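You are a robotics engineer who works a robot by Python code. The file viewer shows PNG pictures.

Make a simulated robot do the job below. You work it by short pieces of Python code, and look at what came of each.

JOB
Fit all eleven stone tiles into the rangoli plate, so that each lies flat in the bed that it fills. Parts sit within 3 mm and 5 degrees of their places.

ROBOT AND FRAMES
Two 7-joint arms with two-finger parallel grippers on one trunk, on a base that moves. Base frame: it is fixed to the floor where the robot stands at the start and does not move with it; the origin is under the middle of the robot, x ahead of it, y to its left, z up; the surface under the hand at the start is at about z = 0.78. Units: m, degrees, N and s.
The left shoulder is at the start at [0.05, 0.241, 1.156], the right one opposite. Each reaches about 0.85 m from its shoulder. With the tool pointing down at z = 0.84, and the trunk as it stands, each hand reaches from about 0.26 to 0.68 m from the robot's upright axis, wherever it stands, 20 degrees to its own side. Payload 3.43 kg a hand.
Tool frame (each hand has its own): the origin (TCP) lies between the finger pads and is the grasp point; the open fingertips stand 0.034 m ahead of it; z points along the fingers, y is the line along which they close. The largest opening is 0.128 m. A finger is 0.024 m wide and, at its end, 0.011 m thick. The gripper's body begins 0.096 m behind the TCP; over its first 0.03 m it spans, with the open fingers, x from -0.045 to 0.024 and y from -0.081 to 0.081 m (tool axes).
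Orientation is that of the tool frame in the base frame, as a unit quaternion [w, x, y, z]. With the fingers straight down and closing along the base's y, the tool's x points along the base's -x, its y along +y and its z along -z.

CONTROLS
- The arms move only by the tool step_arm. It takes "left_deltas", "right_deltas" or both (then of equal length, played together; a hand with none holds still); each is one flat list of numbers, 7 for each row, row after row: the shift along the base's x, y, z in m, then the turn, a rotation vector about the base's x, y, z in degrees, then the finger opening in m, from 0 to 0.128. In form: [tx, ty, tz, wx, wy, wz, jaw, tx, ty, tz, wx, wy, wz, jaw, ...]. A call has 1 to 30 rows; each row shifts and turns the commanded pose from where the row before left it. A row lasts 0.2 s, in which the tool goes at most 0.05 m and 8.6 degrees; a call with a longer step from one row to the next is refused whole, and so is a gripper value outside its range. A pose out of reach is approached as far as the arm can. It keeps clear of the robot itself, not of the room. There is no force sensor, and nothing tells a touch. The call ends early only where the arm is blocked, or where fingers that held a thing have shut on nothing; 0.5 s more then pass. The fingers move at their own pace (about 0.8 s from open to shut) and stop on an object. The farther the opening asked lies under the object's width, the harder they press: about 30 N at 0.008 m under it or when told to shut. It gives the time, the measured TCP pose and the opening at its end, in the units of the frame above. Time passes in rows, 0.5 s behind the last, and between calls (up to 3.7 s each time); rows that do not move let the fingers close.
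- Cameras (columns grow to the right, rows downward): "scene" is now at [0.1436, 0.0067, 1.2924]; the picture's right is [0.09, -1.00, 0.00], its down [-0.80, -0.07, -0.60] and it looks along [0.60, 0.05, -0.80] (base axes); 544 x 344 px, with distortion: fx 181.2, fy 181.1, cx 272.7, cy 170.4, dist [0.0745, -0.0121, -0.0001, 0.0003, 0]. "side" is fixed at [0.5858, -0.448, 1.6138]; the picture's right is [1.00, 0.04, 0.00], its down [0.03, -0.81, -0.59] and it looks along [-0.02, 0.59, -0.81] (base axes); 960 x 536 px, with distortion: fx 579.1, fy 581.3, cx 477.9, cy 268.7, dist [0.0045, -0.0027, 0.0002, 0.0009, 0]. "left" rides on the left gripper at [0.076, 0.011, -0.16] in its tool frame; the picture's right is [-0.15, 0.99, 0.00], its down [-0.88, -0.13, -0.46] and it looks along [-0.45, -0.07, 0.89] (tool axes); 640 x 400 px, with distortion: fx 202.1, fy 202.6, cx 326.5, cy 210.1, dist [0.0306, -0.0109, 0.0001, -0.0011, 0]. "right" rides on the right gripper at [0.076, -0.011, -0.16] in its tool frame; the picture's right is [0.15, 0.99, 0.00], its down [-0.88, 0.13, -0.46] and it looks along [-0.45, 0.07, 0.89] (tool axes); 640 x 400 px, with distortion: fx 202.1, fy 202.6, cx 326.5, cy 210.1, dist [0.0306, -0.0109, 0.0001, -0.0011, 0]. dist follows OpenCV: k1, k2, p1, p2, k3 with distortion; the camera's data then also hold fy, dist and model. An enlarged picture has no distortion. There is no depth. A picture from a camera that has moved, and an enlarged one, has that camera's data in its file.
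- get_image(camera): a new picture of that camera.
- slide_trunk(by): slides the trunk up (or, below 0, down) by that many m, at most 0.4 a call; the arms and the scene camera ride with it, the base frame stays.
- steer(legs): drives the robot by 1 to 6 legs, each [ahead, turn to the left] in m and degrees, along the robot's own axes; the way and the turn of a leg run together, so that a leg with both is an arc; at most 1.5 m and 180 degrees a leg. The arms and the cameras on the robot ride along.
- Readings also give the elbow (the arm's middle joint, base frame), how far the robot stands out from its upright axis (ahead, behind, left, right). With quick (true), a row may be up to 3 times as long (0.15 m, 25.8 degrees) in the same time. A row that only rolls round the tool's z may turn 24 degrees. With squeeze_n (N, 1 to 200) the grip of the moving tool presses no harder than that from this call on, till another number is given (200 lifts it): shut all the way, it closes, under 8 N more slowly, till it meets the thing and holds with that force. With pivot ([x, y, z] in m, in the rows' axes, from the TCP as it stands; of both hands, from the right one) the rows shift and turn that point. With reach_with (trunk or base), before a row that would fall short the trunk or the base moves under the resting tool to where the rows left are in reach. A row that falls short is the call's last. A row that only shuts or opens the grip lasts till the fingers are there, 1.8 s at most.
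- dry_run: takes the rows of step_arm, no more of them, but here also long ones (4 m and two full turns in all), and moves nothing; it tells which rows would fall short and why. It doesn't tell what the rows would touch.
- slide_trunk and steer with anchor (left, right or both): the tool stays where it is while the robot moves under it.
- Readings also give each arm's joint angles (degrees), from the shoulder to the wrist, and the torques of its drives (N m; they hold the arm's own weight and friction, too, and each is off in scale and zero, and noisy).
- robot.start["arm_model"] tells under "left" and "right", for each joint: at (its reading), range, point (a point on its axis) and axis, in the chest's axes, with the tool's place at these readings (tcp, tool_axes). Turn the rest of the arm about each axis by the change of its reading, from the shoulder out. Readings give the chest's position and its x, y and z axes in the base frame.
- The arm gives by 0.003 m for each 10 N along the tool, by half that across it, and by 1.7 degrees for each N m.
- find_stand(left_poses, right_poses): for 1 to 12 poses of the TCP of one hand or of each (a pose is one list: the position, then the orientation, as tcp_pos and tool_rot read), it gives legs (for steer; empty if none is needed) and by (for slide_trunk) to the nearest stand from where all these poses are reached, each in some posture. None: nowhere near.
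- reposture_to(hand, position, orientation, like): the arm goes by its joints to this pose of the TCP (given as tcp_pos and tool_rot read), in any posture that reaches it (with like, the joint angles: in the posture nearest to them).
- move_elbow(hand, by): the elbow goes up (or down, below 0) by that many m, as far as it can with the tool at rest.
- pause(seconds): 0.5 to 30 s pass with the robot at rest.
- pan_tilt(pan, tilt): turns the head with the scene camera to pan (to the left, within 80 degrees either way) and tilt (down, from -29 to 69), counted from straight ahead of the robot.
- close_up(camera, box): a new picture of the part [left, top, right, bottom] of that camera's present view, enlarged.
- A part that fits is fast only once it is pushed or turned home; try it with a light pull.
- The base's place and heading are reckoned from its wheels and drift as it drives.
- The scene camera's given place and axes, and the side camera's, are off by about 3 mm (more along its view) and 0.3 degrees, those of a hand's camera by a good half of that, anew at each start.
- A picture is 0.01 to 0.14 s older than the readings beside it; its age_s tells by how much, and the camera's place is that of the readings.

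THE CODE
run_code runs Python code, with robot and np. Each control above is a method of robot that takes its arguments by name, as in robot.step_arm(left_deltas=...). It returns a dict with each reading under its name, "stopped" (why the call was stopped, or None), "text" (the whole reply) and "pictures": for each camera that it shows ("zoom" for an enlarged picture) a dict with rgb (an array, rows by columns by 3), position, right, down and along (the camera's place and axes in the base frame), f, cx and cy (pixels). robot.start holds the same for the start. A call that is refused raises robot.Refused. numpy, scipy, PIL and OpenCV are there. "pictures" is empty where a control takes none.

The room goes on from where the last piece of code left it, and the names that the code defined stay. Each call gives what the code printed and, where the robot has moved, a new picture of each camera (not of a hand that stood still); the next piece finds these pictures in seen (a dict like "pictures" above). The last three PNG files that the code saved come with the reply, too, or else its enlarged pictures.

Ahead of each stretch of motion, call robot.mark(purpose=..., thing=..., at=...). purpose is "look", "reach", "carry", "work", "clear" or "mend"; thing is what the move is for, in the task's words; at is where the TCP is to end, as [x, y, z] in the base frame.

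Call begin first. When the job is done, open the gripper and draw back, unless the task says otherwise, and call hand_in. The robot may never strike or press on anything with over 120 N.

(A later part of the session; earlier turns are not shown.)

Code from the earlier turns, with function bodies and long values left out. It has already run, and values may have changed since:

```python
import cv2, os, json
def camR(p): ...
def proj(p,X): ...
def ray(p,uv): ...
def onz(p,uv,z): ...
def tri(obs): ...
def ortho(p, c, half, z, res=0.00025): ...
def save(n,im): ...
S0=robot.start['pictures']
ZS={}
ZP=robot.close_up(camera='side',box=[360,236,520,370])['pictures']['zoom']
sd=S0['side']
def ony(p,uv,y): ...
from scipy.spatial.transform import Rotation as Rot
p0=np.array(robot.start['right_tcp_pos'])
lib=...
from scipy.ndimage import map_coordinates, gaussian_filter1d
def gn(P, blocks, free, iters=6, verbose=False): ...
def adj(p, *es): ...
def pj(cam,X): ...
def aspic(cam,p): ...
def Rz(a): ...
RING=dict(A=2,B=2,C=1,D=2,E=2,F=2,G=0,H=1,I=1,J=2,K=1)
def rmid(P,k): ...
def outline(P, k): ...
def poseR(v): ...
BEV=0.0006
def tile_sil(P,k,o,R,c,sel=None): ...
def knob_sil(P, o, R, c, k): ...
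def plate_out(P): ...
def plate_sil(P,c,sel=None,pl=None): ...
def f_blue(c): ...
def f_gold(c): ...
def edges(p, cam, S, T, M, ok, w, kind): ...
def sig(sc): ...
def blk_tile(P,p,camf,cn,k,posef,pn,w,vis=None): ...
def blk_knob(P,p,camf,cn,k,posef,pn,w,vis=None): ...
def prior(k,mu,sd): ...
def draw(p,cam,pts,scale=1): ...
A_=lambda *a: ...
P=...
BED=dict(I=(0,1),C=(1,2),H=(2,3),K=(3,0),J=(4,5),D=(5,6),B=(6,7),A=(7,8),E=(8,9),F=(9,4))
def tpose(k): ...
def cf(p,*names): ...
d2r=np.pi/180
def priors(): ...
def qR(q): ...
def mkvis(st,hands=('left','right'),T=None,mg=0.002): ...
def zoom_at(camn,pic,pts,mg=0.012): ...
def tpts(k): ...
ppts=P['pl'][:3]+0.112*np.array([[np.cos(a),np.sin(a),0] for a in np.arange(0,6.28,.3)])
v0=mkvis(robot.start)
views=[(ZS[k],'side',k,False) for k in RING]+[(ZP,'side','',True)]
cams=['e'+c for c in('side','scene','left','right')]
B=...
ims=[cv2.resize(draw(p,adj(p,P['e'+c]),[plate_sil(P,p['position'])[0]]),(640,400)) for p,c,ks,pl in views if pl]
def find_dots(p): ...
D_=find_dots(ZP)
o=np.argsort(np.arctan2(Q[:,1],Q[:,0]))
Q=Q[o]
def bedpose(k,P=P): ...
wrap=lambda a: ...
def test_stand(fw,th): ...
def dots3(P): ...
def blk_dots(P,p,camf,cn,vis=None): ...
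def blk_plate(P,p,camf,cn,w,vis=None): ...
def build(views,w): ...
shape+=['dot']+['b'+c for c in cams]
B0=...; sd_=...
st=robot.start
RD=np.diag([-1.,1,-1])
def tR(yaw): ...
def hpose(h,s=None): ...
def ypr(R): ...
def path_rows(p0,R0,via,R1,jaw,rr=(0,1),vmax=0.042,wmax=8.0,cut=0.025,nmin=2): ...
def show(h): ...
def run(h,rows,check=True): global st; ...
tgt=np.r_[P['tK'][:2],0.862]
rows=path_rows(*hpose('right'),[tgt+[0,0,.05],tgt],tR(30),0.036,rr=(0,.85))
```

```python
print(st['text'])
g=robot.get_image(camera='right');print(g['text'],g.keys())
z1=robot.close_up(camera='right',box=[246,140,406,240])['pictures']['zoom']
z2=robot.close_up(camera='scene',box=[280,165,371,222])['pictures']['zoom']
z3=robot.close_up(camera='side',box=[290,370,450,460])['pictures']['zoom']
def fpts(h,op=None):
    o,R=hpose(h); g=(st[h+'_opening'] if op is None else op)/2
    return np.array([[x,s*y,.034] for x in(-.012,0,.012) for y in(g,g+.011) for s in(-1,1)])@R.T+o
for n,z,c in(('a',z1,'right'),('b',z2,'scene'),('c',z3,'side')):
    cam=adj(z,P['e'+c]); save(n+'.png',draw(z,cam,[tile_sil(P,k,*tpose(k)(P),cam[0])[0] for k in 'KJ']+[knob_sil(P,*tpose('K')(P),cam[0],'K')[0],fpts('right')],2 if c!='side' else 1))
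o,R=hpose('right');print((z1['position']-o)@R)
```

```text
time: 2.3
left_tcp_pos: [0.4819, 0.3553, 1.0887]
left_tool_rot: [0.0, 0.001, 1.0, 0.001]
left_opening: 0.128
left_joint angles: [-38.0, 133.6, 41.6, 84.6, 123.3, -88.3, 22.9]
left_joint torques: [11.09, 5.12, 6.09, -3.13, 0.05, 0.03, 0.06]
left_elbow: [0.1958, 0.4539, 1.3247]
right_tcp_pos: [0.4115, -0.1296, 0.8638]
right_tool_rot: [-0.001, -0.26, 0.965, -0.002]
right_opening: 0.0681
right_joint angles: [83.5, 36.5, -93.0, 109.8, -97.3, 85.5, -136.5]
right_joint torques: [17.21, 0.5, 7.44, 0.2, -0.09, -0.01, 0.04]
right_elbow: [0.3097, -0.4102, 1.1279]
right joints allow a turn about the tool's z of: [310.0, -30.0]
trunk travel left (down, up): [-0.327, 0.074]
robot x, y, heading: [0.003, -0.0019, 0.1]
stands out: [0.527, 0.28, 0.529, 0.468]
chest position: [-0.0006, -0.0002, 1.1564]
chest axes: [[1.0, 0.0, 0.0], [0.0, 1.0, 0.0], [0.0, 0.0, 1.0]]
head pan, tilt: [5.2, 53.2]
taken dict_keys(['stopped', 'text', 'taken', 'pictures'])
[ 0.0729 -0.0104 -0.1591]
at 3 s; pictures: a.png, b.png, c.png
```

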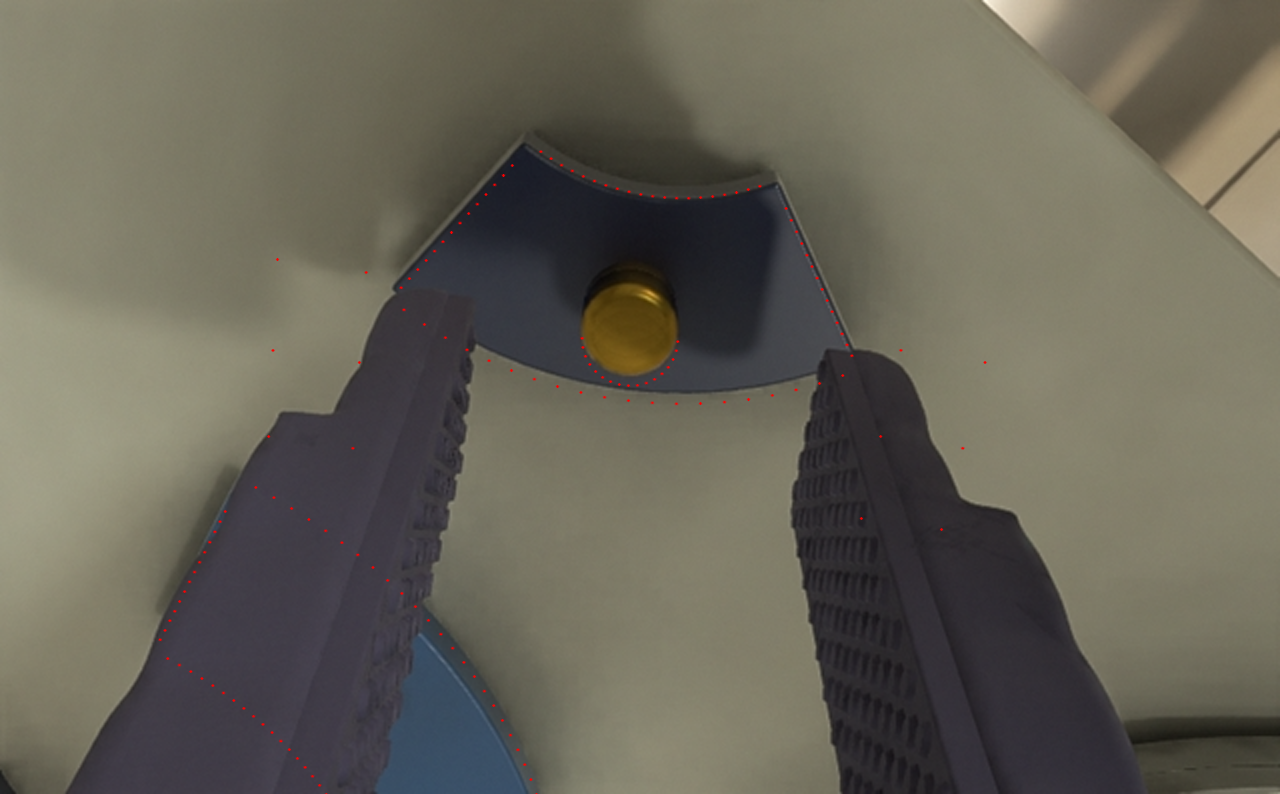

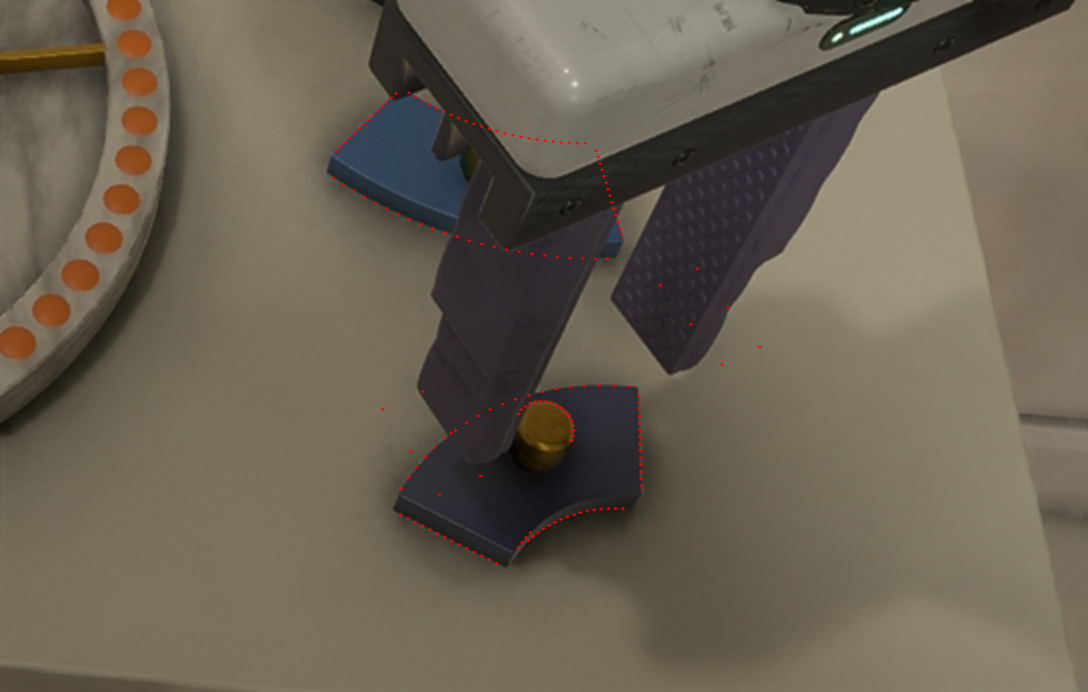

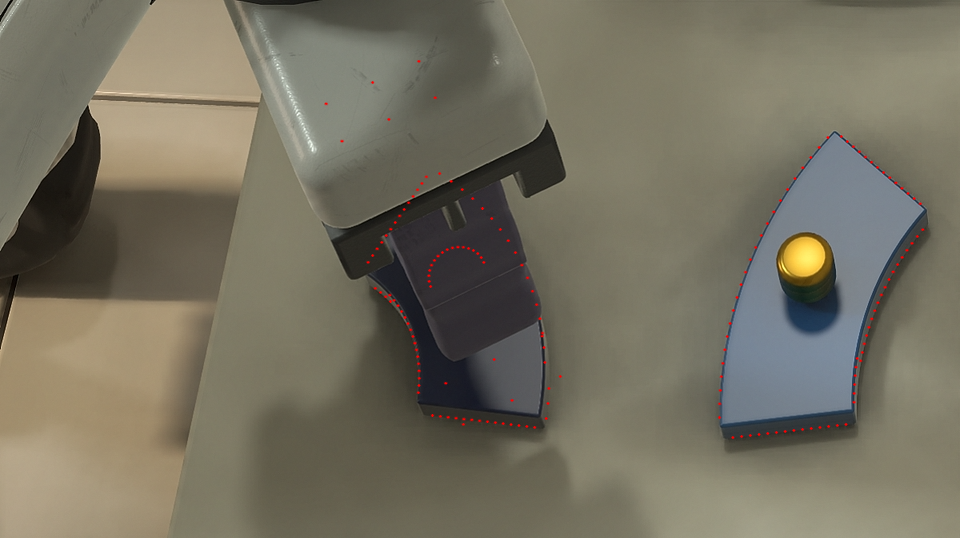

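```python
MOUNT={}
for h in('left','right'):
    am=robot.start['arm_model'][h]; R=np.array(am['tool_axes']).T; o=np.array(robot.start[h+'_tcp_pos'])
    u,s,vt=np.linalg.svd(R);R=u@vt
    MOUNT[h]=((S0[h]['position']-o)@R, camR(S0[h])@R); print(h,*MOUNT[h])
def tool_from(h,p):
    R=camR(p).T@MOUNT[h][1]; return p['position']-R@MOUNT[h][0],R
z1=robot.close_up(camera='right',box=[266,140,386,215])['pictures']['zoom']
z1b=robot.close_up(camera='right',box=[330,190,490,290])['pictures']['zoom']
z2=robot.close_up(camera='scene',box=[280,165,371,222])['pictures']['zoom']
z3=robot.close_up(camera='side',box=[290,370,450,460])['pictures']['zoom']
z4=robot.close_up(camera='left',box=[30,100,137,167])['pictures']['zoom']
o,R=tool_from('right',z1);print(o,ypr(R))
def fpts(o,R,op):
    g=op/2
    return np.array([[x,s*y,.034] for x in(-.012,0,.012) for y in(g,g+.011) for s in(-1,1)])@R.T+o
ims=[]
for z,c in((z1,'right'),(z2,'scene'),(z3,'side'),(z4,'left')):
    cam=adj(z,P['e'+c]); im=draw(z,cam,[tile_sil(P,k,*tpose(k)(P),cam[0])[0] for k in 'K']+[knob_sil(P,*tpose('K')(P),cam[0],'K')[0],fpts(o,R,.036)],2)
    u=(pj(cam,o-[0,0,.04])*2).astype(int); im=np.pad(im,((400,400),(400,400),(0,0))); ims.append(im[u[1]+100:u[1]+700,u[0]+50:u[0]+750]); print(c,u-[350,300])
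save('a.png',np.vstack([np.hstack(ims[:2]),np.hstack(ims[2:])]))
```

```text
left [ 0.0749  0.0103 -0.1604] [[-0.1463  0.9892  0.0014]
 [-0.8809 -0.1296 -0.4553]
 [-0.4502 -0.0678  0.8904]]
right [ 0.0732 -0.0103 -0.1611] [[ 0.1456  0.9893  0.0005]
 [-0.8804  0.1298 -0.456 ]
 [-0.4513  0.0659  0.89  ]]
[ 0.4114 -0.1294  0.8617] [-0.2598  0.1317 30.2992]
right [270 204]
scene [212  93]
side [540 196]
left [303 251]
at 3 s; pictures: a.png
```

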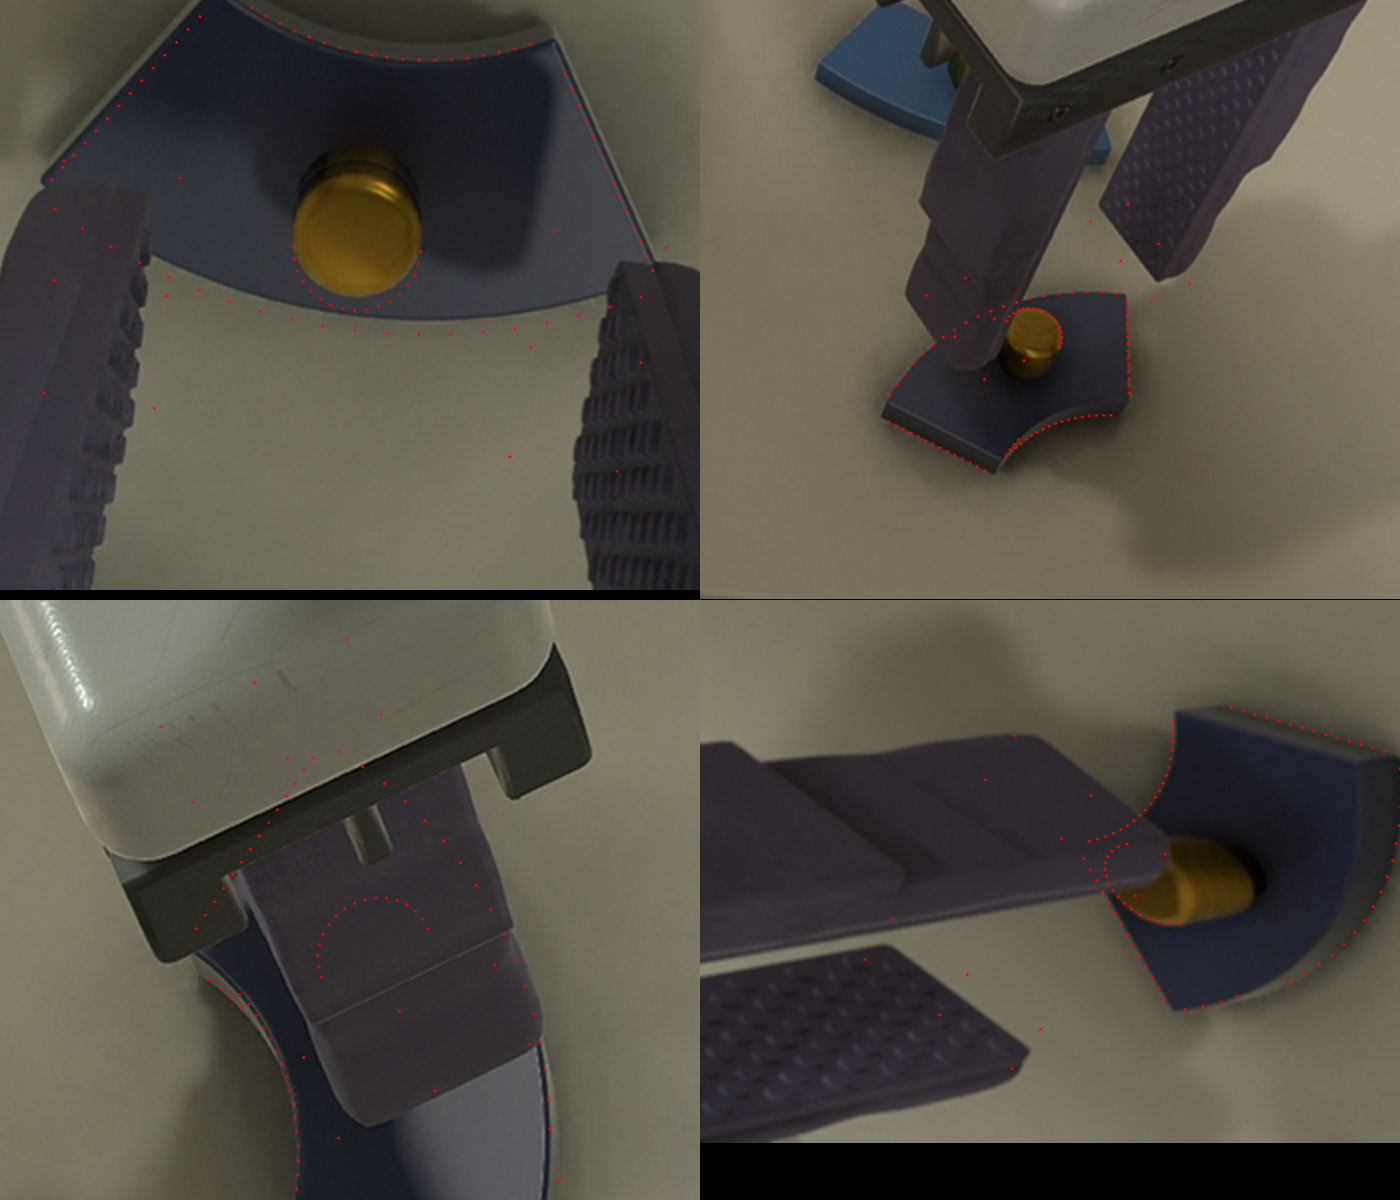

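```python
def un(u,off,org): return (np.array(u,float)-off+org+0.5)/2-0.5
c2=aspic(adj(z2,P['escene']),z2);c4=aspic(adj(z4,P['eleft']),z4);c1=aspic(adj(z1,P['eright']),z1)
for obs in([(c2,un((1099,206),(700,0),(212,93))),(c4,un((1030,1051),(700,600),(303,251)))],
           [(c2,un((1159,281),(700,0),(212,93))),(c4,un((886,945),(700,600),(303,251)))],
           [(c2,un((1159,281),(700,0),(212,93))),(c4,un((886,945),(700,600),(303,251))),(c1,un((150,195),(0,0),(270,204)))]):
    X,r=tri(obs);print(X,(X-o)@R,np.array(r)*1000)
print('teal',[ony(sd,(143,385),y) for y in(-0.13,-0.1,-0.07)],[ony(sd,(196,245),y) for y in(0.07,0.1,0.13)], [ony(sd,(148,362),y) for y in(-0.13,-0.1,-0.07)])
print(S0['left']['position'],z4['position'],S0['scene']['position'],z2['position'])
```

```text
[ 0.434  -0.1409  0.8297] [-0.0138 -0.0212  0.0319] [0.016 0.016]
[ 0.4141 -0.1528  0.8301] [ 0.0093 -0.0214  0.0317] [0.2109 0.2109]
[ 0.4135 -0.1526  0.8301] [ 0.0098 -0.021   0.0316] [0.673  0.4247 1.0119]
teal [array([ 0.1217, -0.13  ,  0.8923]), array([ 0.078 , -0.1   ,  0.8242]), array([ 0.0342, -0.07  ,  0.7561])] [array([0.1485, 0.07  , 0.9441]), array([0.1231, 0.1   , 0.9053]), array([0.0978, 0.13  , 0.8665])] [array([ 0.1611, -0.13  ,  0.962 ]), array([ 0.121 , -0.1   ,  0.9005]), array([ 0.0809, -0.07  ,  0.839 ])]
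[0.4069 0.3655 1.2492] [0.407  0.3656 1.2491] [0.1436 0.0067 1.2924] [0.1437 0.0068 1.2929]
at 3 s; pictures: none, as the robot has not moved
```

```python
src=lib[lib.index('def edges('):lib.index('def sig(')].replace("    elif kind=='gold'","    elif kind=='top': gate=(f_blue(ins)>0.0)&(f_blue(ins)-f_blue(out)>0.05)\n    elif kind=='gold'")
exec(src)
def tile_top(P,k,o,R,c):
    X,N=outline(P,k); V=(c-o)@R-X; V/=np.linalg.norm(V,axis=1)[:,None]; nv=(V*N).sum(1)
    ang=np.minimum(np.arctan2(nv,V[:,2]),-0.15); Z=np.array([0,0,1.]); m=N*np.cos(ang)[:,None]-Z*np.sin(ang)[:,None]
    return (X-BEV*N+BEV*m-Z*BEV)@R.T+o,np.cross(Z,N)@R.T,N@R.T,nv
def blk_top(P,p,camf,cn,k,posef,pn,w,vis=None):
    cam=camf(P); S,T,M,nv=tile_top(P,k,*posef(P),cam[0]); ok=nv<0.45
    if vis is not None: ok=ok&vis(cam[0],S)
    ii,q,n,sc=edges(p,cam,S,T,M,ok,w,'top'); p.setdefault('_q',[]).append(q)
    def f(P):
        cam=camf(P); return ((pj(cam,tile_top(P,k,*posef(P),cam[0])[0][ii])-q)*n).sum(1)/sig(sc)
    return (f,cn+pn+['tr%d'%RING[k],'al'+k],0.3)
def hvis(o,R,op,mg=0.001):
    def vis(c,S):
        ok=np.ones(len(S),bool); g=op/2
        a=(c-o)@R; D=(S-o)@R-a; D[np.abs(D)<1e-12]=1e-12
        bx=[((-.045,-.081,-.2),(.024,.081,-.096))]
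        for (z0,z1,hw,t) in((0.005,0.033,.012,.012),(-.02,.005,.013,.017),(-.096,-.02,.015,.022)):
            bx+=[((-hw-.002,g,z0),(hw-.001,g+t,z1)),((-hw-.002,-g-t,z0),(hw-.001,-g,z1))]
        for lo,hi in bx:
            t0=(np.array(lo)-mg-a)/D;t1=(np.array(hi)+mg-a)/D
            tn=np.minimum(t0,t1).max(1);tf=np.maximum(t0,t1).min(1)
            ok&=~((tn<tf)&(tn<1)&(tf>0))
        return ok
    return vis
HSD=[.0005]*3+[.1*d2r]*3
P['h0right']=np.zeros(6);P['h0left']=np.zeros(6);P['h1']=np.zeros(6)
def build(views,w):
    B=[]
    for p,c,ks,pl in views:
        p['_q']=[]; cn=['e'+c]+(['h0'+c] if c in('left','right') else []); camf=cf(p,*cn)
        for k in ks:
            B.append(blk_tile(P,p,camf,cn,k,tpose(k),['t'+k,'zt'],w,v0)); B.append(blk_knob(P,p,camf,cn,k,tpose(k),['t'+k,'zt'],w,v0))
        if pl: B+=[blk_plate(P,p,camf,cn,w,v0),blk_dots(P,p,camf,cn,v0)]
    return B
B0=build(views,0.001); vv=hvis(o,R,0.043); hn=['h0right','h0left','h1']
for w in(0.003,0.0012,0.0008):
    B1=[];cn=['eright','h1']
    for z,k in((z1,'K'),):
        z['_q']=[]; B1+=[blk_top(P,z,cf(z,*cn),cn,k,tpose(k),['t'+k,'zt'],w,vv),blk_knob(P,z,cf(z,*cn),cn,k,tpose(k),['t'+k,'zt'],w,vv)]
    z1b['_q']=[];B1+=[blk_dots(P,z1b,cf(z1b,*cn),cn,vv)]
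    sd_=gn(P,B0+B1+priors()+[prior(n,np.zeros(6),HSD) for n in hn],shape+cams+['zt']+hn,3)
for k in ['pl','zt','th','tK','kn']+cams+hn: print(k,P[k],sd_[k])
print([ (len(b[0](P)),float(np.median(np.abs(b[0](P))).round(2))) for b in B1])
cam=cf(z1,*cn)(P);save('a.png',draw(z1,cam,[tile_top(P,'K',*tpose('K')(P),cam[0])[0],fpts(o,R,.043)],2))
c2=aspic(adj(z2,P['escene']),z2);c4=aspic(adj(z4,P['eleft'],P['h0left']),z4);c1=aspic(cam,z1)
for obs in([(c2,un((1099,206),(700,0),(212,93))),(c4,un((1030,1051),(700,600),(303,251)))],
           [(c2,un((1159,281),(700,0),(212,93))),(c4,un((886,945),(700,600),(303,251))),(c1,un((150,195),(0,0),(270,204)))]):
    X,r=tri(obs);print(X,(X-o)@R,np.array(r)*1000)
```

```text
pl [0.5019 0.0849 0.7987 0.    ] [0.0009 0.0009 0.0015 0.    ]
zt [0.7891] [0.0016]
th [0.0087] [0.0001]
tK [ 0.4114 -0.1294  0.522 ] [0.0009 0.0009 0.0022]
kn [0.0069 0.0172 0.002 ] [0.     0.0002 0.0003]
eside [ 0.0016  0.002  -0.0008 -0.0012  0.0004  0.0026] [0.0011 0.001  0.0017 0.0004 0.0009 0.0012]
escene [ 0.0027 -0.0005  0.0033 -0.0022  0.005   0.0009] [0.0009 0.001  0.0013 0.0003 0.0009 0.0011]
eleft [ 0.0002  0.     -0.0011 -0.0015  0.0003 -0.0006] [0.0012 0.001  0.0013 0.0015 0.0016 0.0017]
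eright [ 0.0017 -0.001  -0.0027  0.0018  0.0001 -0.0012] [0.0009 0.0009 0.0012 0.0014 0.0014 0.0016]
h0right [ 0.0002 -0.0003 -0.0002  0.002  -0.0005 -0.0008] [0.0004 0.0004 0.0004 0.0014 0.0013 0.0012]
h0left [ 0.      0.     -0.     -0.0006  0.0001 -0.0002] [0.0005 0.0005 0.0005 0.0015 0.0015 0.0015]
h1 [-0.      0.0002  0.0001 -0.0012  0.0005  0.0003] [0.0004 0.0005 0.0004 0.0015 0.0014 0.0012]
[(57, 0.14), (17, 0.57), (12, 0.16)]
[ 0.434  -0.1414  0.8293] [-0.0135 -0.0216  0.0324] [0.0166 0.0166]
[ 0.4138 -0.1526  0.8302] [ 0.0096 -0.0211  0.0315] [0.5452 0.2781 0.4173]
at 3 s; pictures: a.png
```

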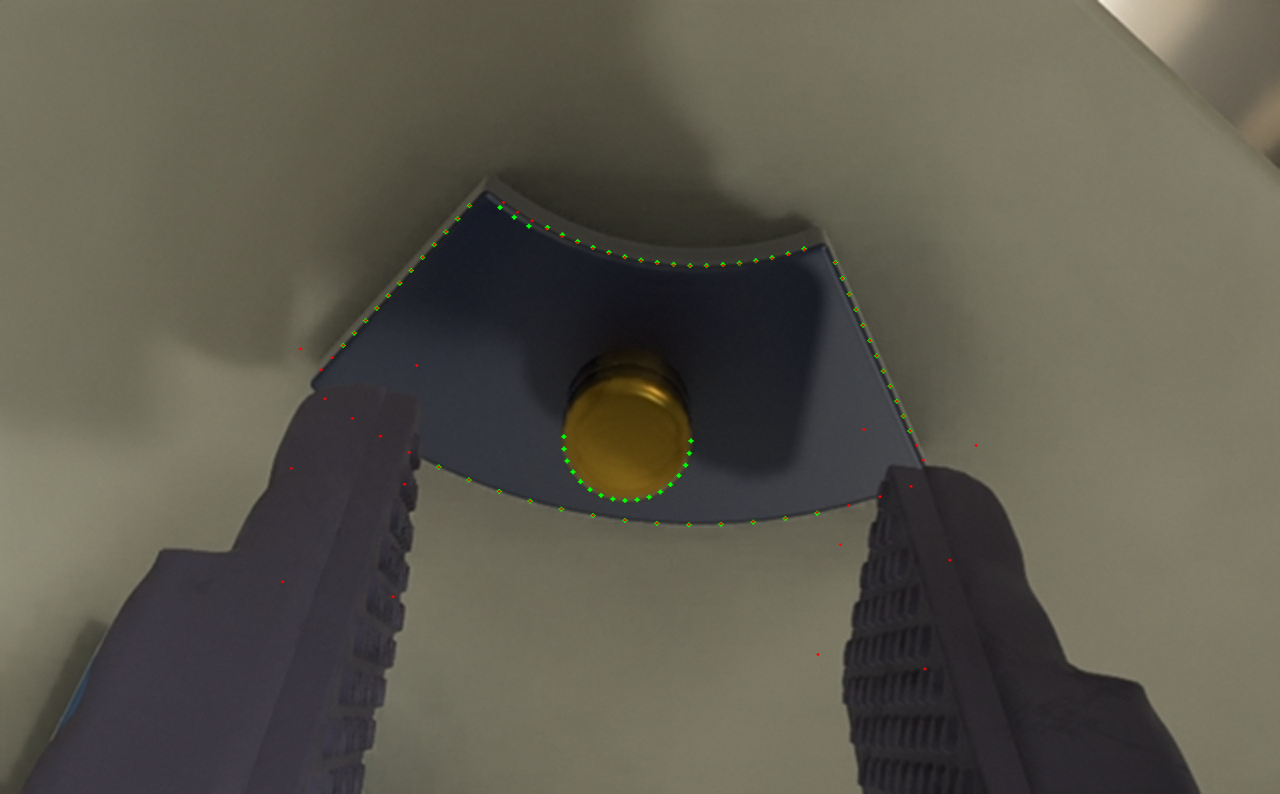

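```python
GZ=0.035
tgt=np.r_[P['tK'][:2],P['zt'][0]+GZ]+tR(30)[:,0]*0.001
rows=path_rows(o,R,[tgt],tR(30),0.028,vmax=0.02)
rows=np.vstack([rows,[0,0,0,0,0,0,0.0]]);print(rows)
run('right',rows)
```

```text
[[-0.0001 -0.0001 -0.0044  0.0289 -0.0147 -0.0333  0.028 ]
 [-0.0002 -0.0001 -0.0107  0.0753 -0.0384 -0.0868  0.028 ]
 [-0.0003 -0.0002 -0.0128  0.0899 -0.0459 -0.1037  0.028 ]
 [-0.0002 -0.0001 -0.0075  0.0525 -0.0268 -0.0605  0.028 ]
 [-0.     -0.     -0.0021  0.0129 -0.0066 -0.0149  0.028 ]
 [ 0.      0.      0.      0.      0.      0.      0.    ]]
right t 5.7 [ 0.4098 -0.1288  0.8253] [ 0.22  0.06 29.8 ] open 0.0127 q [79.6, 36.4, -95.1, 108.4, -101.5, 81.8, -136.4] chest [-0.0006, -0.0002, 1.1564] stopped None
at 6 s; pictures: scene, right, side
```

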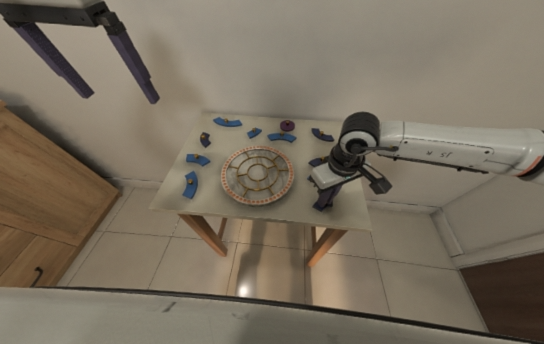

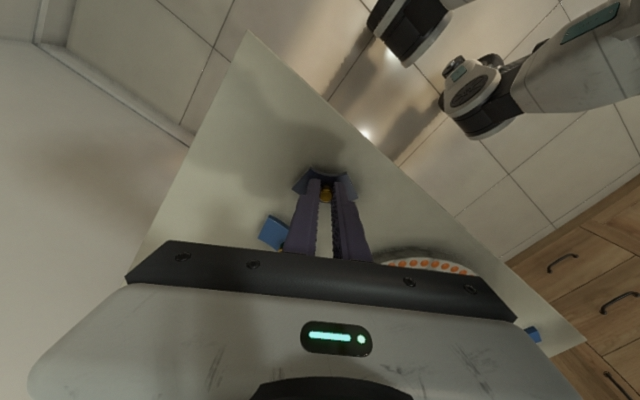

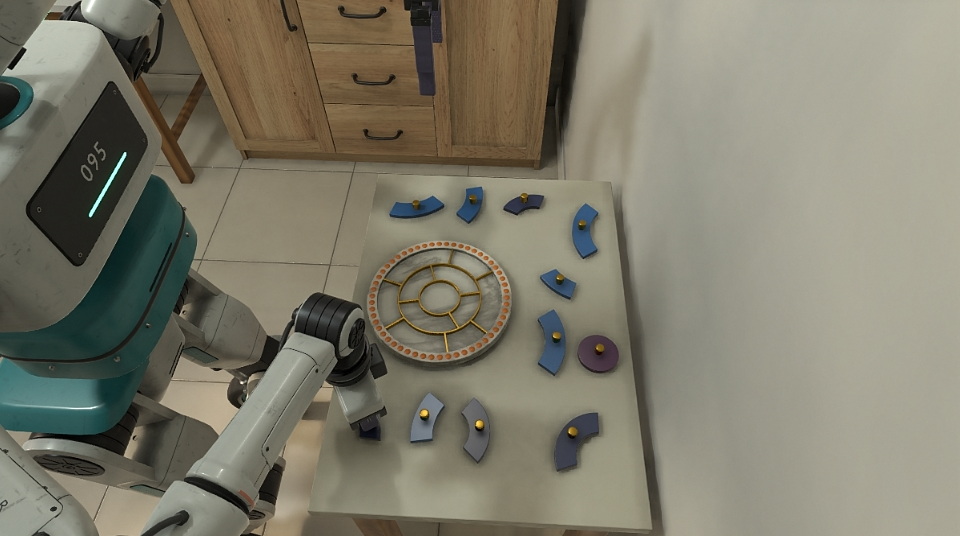

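```python
z5=robot.close_up(camera='right',box=[270,150,377,217])['pictures']['zoom']
z6=robot.close_up(camera='scene',box=[280,165,371,222])['pictures']['zoom']
o,R=tool_from('right',z5);print(o,ypr(R))
vv=hvis(o,R,0.0127)
P['m']=np.r_[P['tK'][:2],P['zt'][0],P['tK'][2],0,0]; mp=lambda P:poseR(P['m'])
m0=P['m'].copy()
for w in(0.003,0.0012,0.0008):
    z5['_q']=[];B=[blk_top(P,z5,cf(z5,'eright'),['eright'],'K',mp,['m'],w,vv)]
    s_=gn(P,B+[prior('m',m0,[.01,.01,.0005,.1,1e-4,1e-4])],['m'])
print(P['m'],P['m']-m0,s_,(P['m'][:3]-o)@R)
cam=cf(z5,'eright')(P);save('a.png',draw(z5,cam,[tile_top(P,'K',*mp(P),cam[0])[0]],2))
cam=cf(z6,'escene')(P);save('b.png',draw(z6,cam,[tile_sil(P,'K',*tpose('K')(P),cam[0])[0]],2))
grasp0=(o.copy(),R.copy(),P['m'].copy())
robot.mark(purpose='carry',thing='smallest inner-ring tile',at=[float(x) for x in np.r_[bedpose('K')[0],0.835]])
run('right',path_rows(o,R,[o+[0,0,0.055]],R,0.0,vmax=0.03))
```

```text
[ 0.4111 -0.1296  0.8238] [ 0.2478  0.1311 29.6853]
[ 0.4113 -0.1277  0.7894  0.5349 -0.      0.    ] [-0.0001  0.0017  0.0002  0.0129 -0.      0.    ] {'m': array([0.0001, 0.0001, 0.0004, 0.0031, 0.0001, 0.0001])} [-0.0011  0.0013  0.0344]
right t 7.0 [ 0.4111 -0.1299  0.8803] [ 0.33  0.09 29.8 ] open 0.0127 q [85.6, 37.3, -92.2, 110.8, -94.9, 86.4, -136.0] chest [-0.0001, 0.0002, 1.1577] stopped None
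at 7 s; pictures: scene, right, side, a.png, b.png
```

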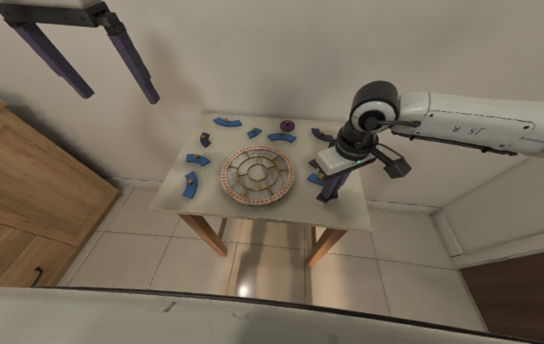

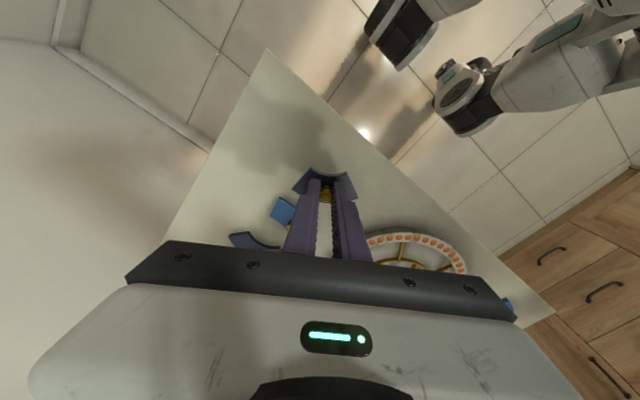

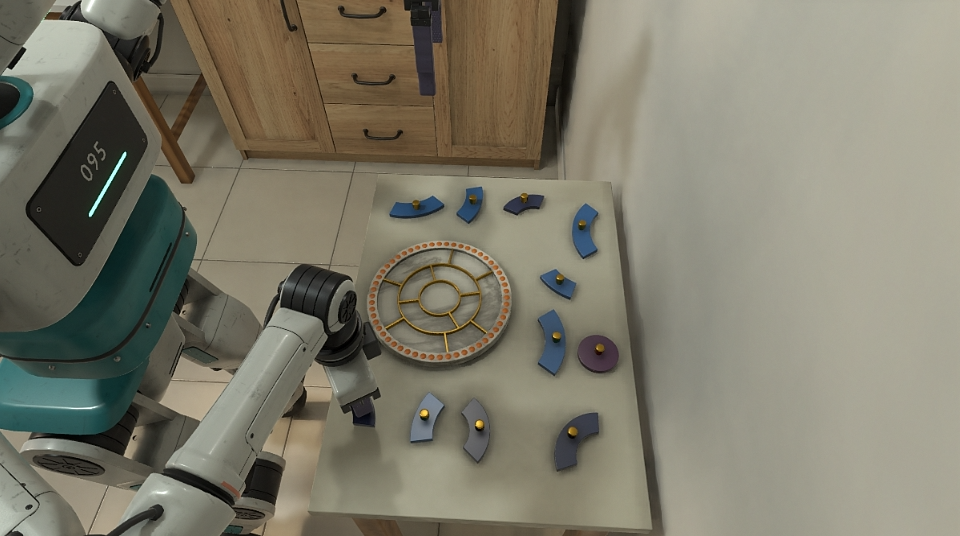

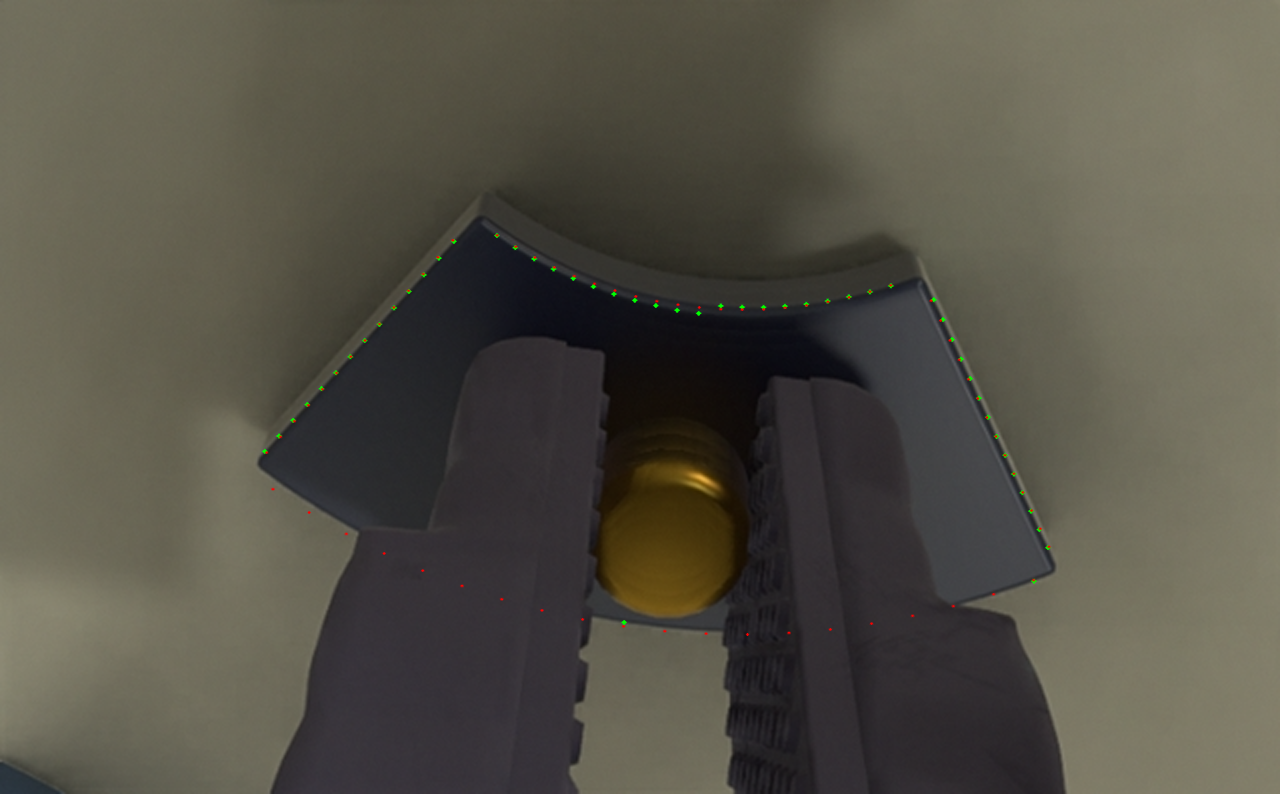

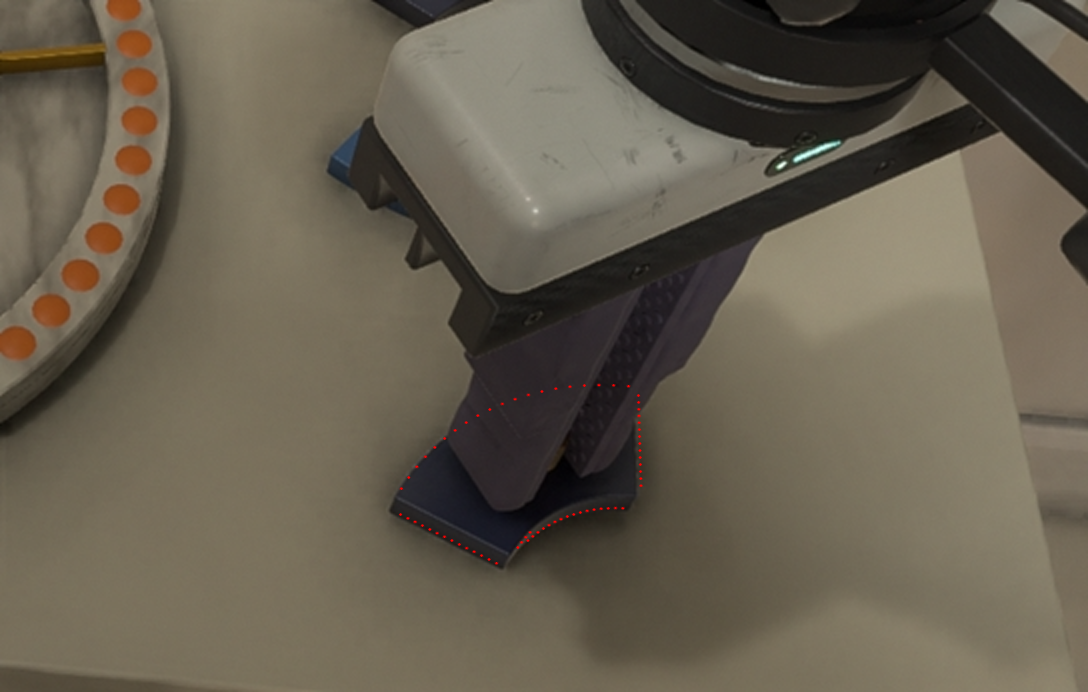

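```python
st=robot.steer(legs=[[0.155,5]]);print(st['text'])
```

```text
time: 8.7
left_tcp_pos: [0.6017, 0.4034, 1.0891]
left_tool_rot: [0.0, -0.045, 0.999, 0.001]
left_opening: 0.128
left_joint angles: [-38.0, 133.6, 41.6, 84.7, 123.3, -88.2, 22.9]
left_joint torques: [10.92, 4.67, 5.68, -3.19, 0.06, -0.02, -0.07]
left_elbow: [0.3088, 0.4778, 1.323]
right_tcp_pos: [0.5741, -0.0864, 0.8808]
right_tool_rot: [0.002, -0.299, 0.954, 0.001]
right_opening: 0.0127
right_joint angles: [85.6, 37.3, -92.3, 111.0, -95.2, 86.3, -135.8]
right_joint torques: [17.28, 0.16, 7.67, -0.56, 0.08, 0.0, -0.05]
right_elbow: [0.4932, -0.376, 1.1376]
trunk travel left (down, up): [-0.328, 0.073]
robot x, y, heading: [0.1497, 0.0067, 5.2]
stands out: [0.528, 0.28, 0.529, 0.472]
chest position: [0.1516, 0.0066, 1.1564]
chest axes: [[0.996, 0.0897, -0.0004], [-0.0897, 0.996, -0.0001], [0.0004, 0.0001, 1.0]]
head pan, tilt: [5.2, 53.2]
at 9 s; pictures: scene, right, left, side
```

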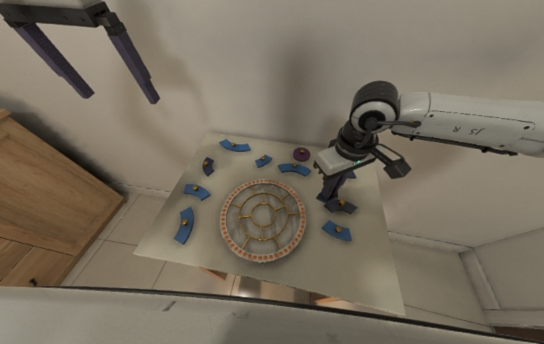

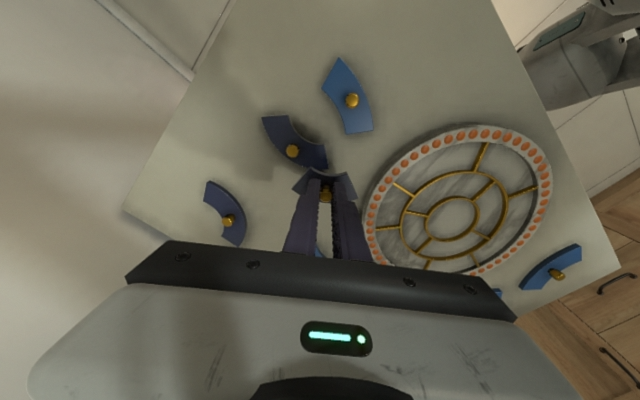

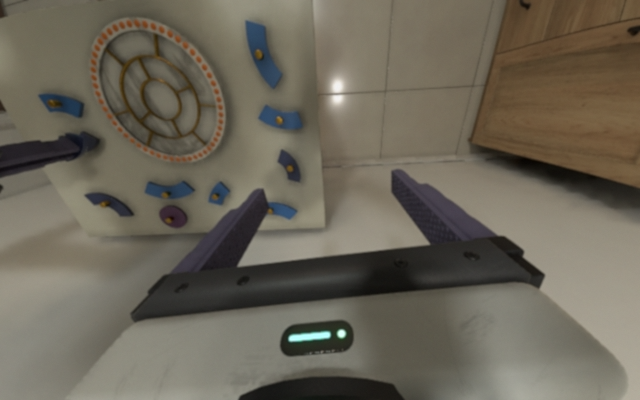

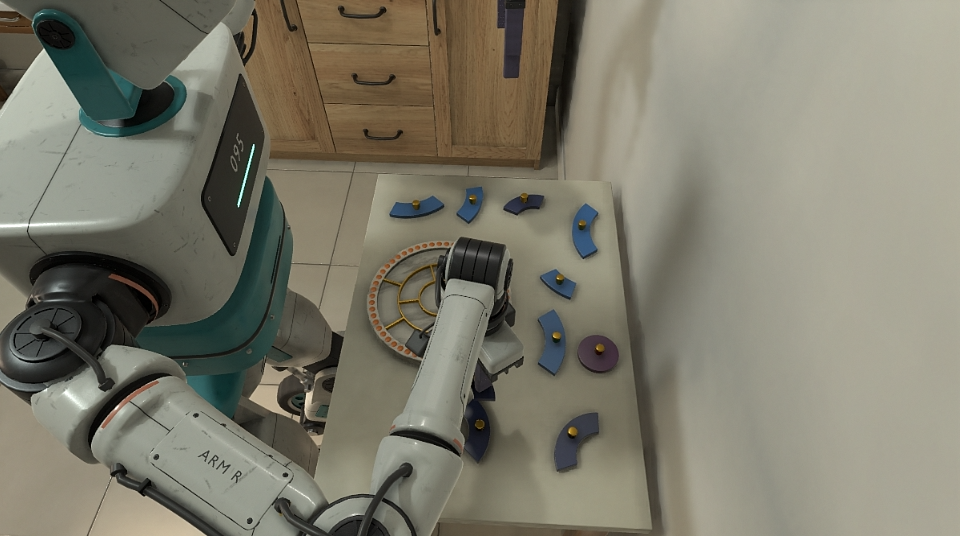

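```python
BX=A_(0.15,0.007,0); P['od']=np.zeros(3)
def b2w(P,c,Rm=None):
    Q=Rz(P['od'][2]); c=Q@(c-BX)+BX+[P['od'][0],P['od'][1],0]
    return c if Rm is None else (c,Q@Rm)
def w2b(c,Rm=None):
    Q=Rz(-P['od'][2]); c=Q@(c-BX-[P['od'][0],P['od'][1],0])+BX
    return c if Rm is None else (c,Q@Rm)
def cf(p,*names):
    def f(P):
        cam=adj(p,*[P[n] for n in names if n!='od'])
        if 'od' in names:
            c,Rt=b2w(P,cam[0],cam[1].T); cam=(c,Rt.T)+cam[2:]
        return cam
    return f
def now(c): return robot.get_image(camera=c)['pictures'][c]
v1=mkvis(st,mg=0.003); views1=[]
for c,ks in(('scene','ABCDEFGJ'),('right','AHIJ'),('left','ABCEFGHJ')):
    pic=now(c); cn=['e'+c,'h2'+c,'od']; P['h2'+c]=np.zeros(6)
    for k in ks: views1.append((zoom_at(c,pic,tpts(k),0.02),cn,k,False,v1))
    views1.append((zoom_at(c,pic,ppts,0.018),cn,'',True,v1))
hn+=['h2right','h2left']
def build2(views,w):
    B=[]
    for p,cn,ks,pl,vis in views:
        p['_q']=[]; camf=cf(p,*cn)
        for k in ks:
            B.append((blk_top if cn[0]=='eright' else blk_tile)(P,p,camf,cn,k,tpose(k),['t'+k,'zt'],w,vis)); B.append(blk_knob(P,p,camf,cn,k,tpose(k),['t'+k,'zt'],w,vis))
        if pl: B+=[blk_plate(P,p,camf,cn,w,vis),blk_dots(P,p,camf,cn,vis)]
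    return B
hp=lambda:[prior(n,np.zeros(6),HSD) for n in hn]+[prior('h2scene',np.zeros(6),np.array(HSD)*.7)]
for w in(0.006,0.003):
    B2=build2(views1,w); gn(P,B2,['od'],3); print(P['od'])
for w in(0.002,0.001):
    B2=build2(views1,w); gn(P,B2+hp(),['od','h2scene','h2left','h2right'],3)
B2=build2(views1,0.001)
sd_=gn(P,B0+B1+B2+priors()+hp(),shape+cams+['zt','od','h2scene']+hn,4)
for k in ['od','pl','zt','th','wh','pr','dot','tr0','tr1','tr2','h2scene']+cams+hn: print(k,P[k],sd_[k])
print([ (len(b[0](P)),float(np.median(np.abs(b[0](P))).round(2))) for b in B2 if len(b[0](P))])
p,cn=[v[:2] for v in views1 if v[3] and v[1][0]=='eright'][0]
cam=cf(p,*cn)(P);save('a.png',draw(p,cam,[plate_sil(P,cam[0])[0],dots3(P),P['pl'][:3]+0.1047*np.array([[np.cos(a),np.sin(a),0] for a in np.arange(0,6.28,.05)])],2))
z7=robot.close_up(camera='right',box=[270,150,377,217])['pictures']['zoom']
save('b.png',np.hstack([z7['rgb'],(z5['rgb']//2+z7['rgb']//2)]))
```

```text
[ 0.0019 -0.0013 -0.0016]
[ 0.002  -0.0016 -0.0012]
od [ 0.0019 -0.0012 -0.0023] [0.0004 0.0005 0.0008]
pl [0.502  0.0847 0.7982 0.    ] [0.0008 0.0008 0.0014 0.    ]
zt [0.7885] [0.0014]
th [0.0087] [0.0001]
wh [0.0068] [0.0001]
pr [0.0345 0.0695 0.1047 0.0026] [0.0001 0.0001 0.     0.0002]
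dot [ 0.1135 -3.12    0.0006] [0.0002 0.0014 0.0001]
tr0 [0.0322] [0.0001]
tr1 [0.0368 0.0673 0.0023] [0.0002 0.0002 0.0002]
tr2 [0.0717 0.1043 0.0022] [0.0003 0.0003 0.0002]
h2scene [-0.0001  0.0001 -0.0002  0.0004 -0.0004  0.0008] [0.0003 0.0003 0.0002 0.0003 0.0006 0.0007]
eside [ 0.0015  0.0025 -0.0018 -0.001   0.0007  0.0027] [0.001  0.001  0.0016 0.0003 0.0009 0.0011]
escene [ 0.0029 -0.0002  0.003  -0.0022  0.0049  0.0012] [0.0009 0.0009 0.0012 0.0003 0.0009 0.0011]
eleft [ 0.0004  0.     -0.001  -0.0011  0.0004 -0.0011] [0.0011 0.001  0.0012 0.0011 0.0013 0.0015]
eright [ 0.0013 -0.001  -0.0029  0.0022 -0.0007 -0.0011] [0.0008 0.0009 0.0012 0.0011 0.0012 0.0015]
h0right [ 0.0003 -0.0005 -0.0001  0.0016  0.0004 -0.0006] [0.0004 0.0004 0.0004 0.0011 0.0011 0.001 ]
h0left [ 0.0001  0.0001 -0.0003 -0.0008  0.0001  0.0004] [0.0004 0.0004 0.0004 0.0011 0.0012 0.0012]
h1 [ 0.0001 -0.0001  0.0002 -0.0006  0.0011  0.0005] [0.0004 0.0004 0.0004 0.0014 0.0013 0.0011]
h2right [-0.0003  0.0005 -0.0001 -0.0001 -0.0018 -0.0002] [0.0004 0.0004 0.0003 0.0011 0.0011 0.0011]
h2left [-0.0001 -0.0001  0.0003  0.0003  0.     -0.0009] [0.0004 0.0004 0.0004 0.0011 0.0012 0.0012]
[(56, 0.32), (17, 0.47), (67, 0.34), (17, 0.3), (51, 0.17), (17, 0.55), (93, 0.12), (17, 0.22), (48, 0.15), (17, 0.4), (68, 0.12), (17, 0.7), (16, 0.09), (4, 0.24), (75, 0.2), (17, 0.42), (348, 0.58), (108, 0.16), (34, 0.15), (17, 0.12), (41, 0.23), (17, 0.47), (79, 0.42), (17, 0.63), (76, 1.7), (17, 0.42), (336, 0.34), (60, 0.22), (30, 0.21), (17, 0.78), (48, 0.33), (17, 0.52), (50, 0.2), (17, 0.37), (45, 0.3), (17, 0.37), (79, 0.43), (17, 0.44), (50, 0.4), (17, 0.5), (70, 0.22), (17, 0.25), (58, 0.44), (17, 0.97), (387, 0.38), (104, 0.25)]
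at 9 s; pictures: a.png, b.png
```

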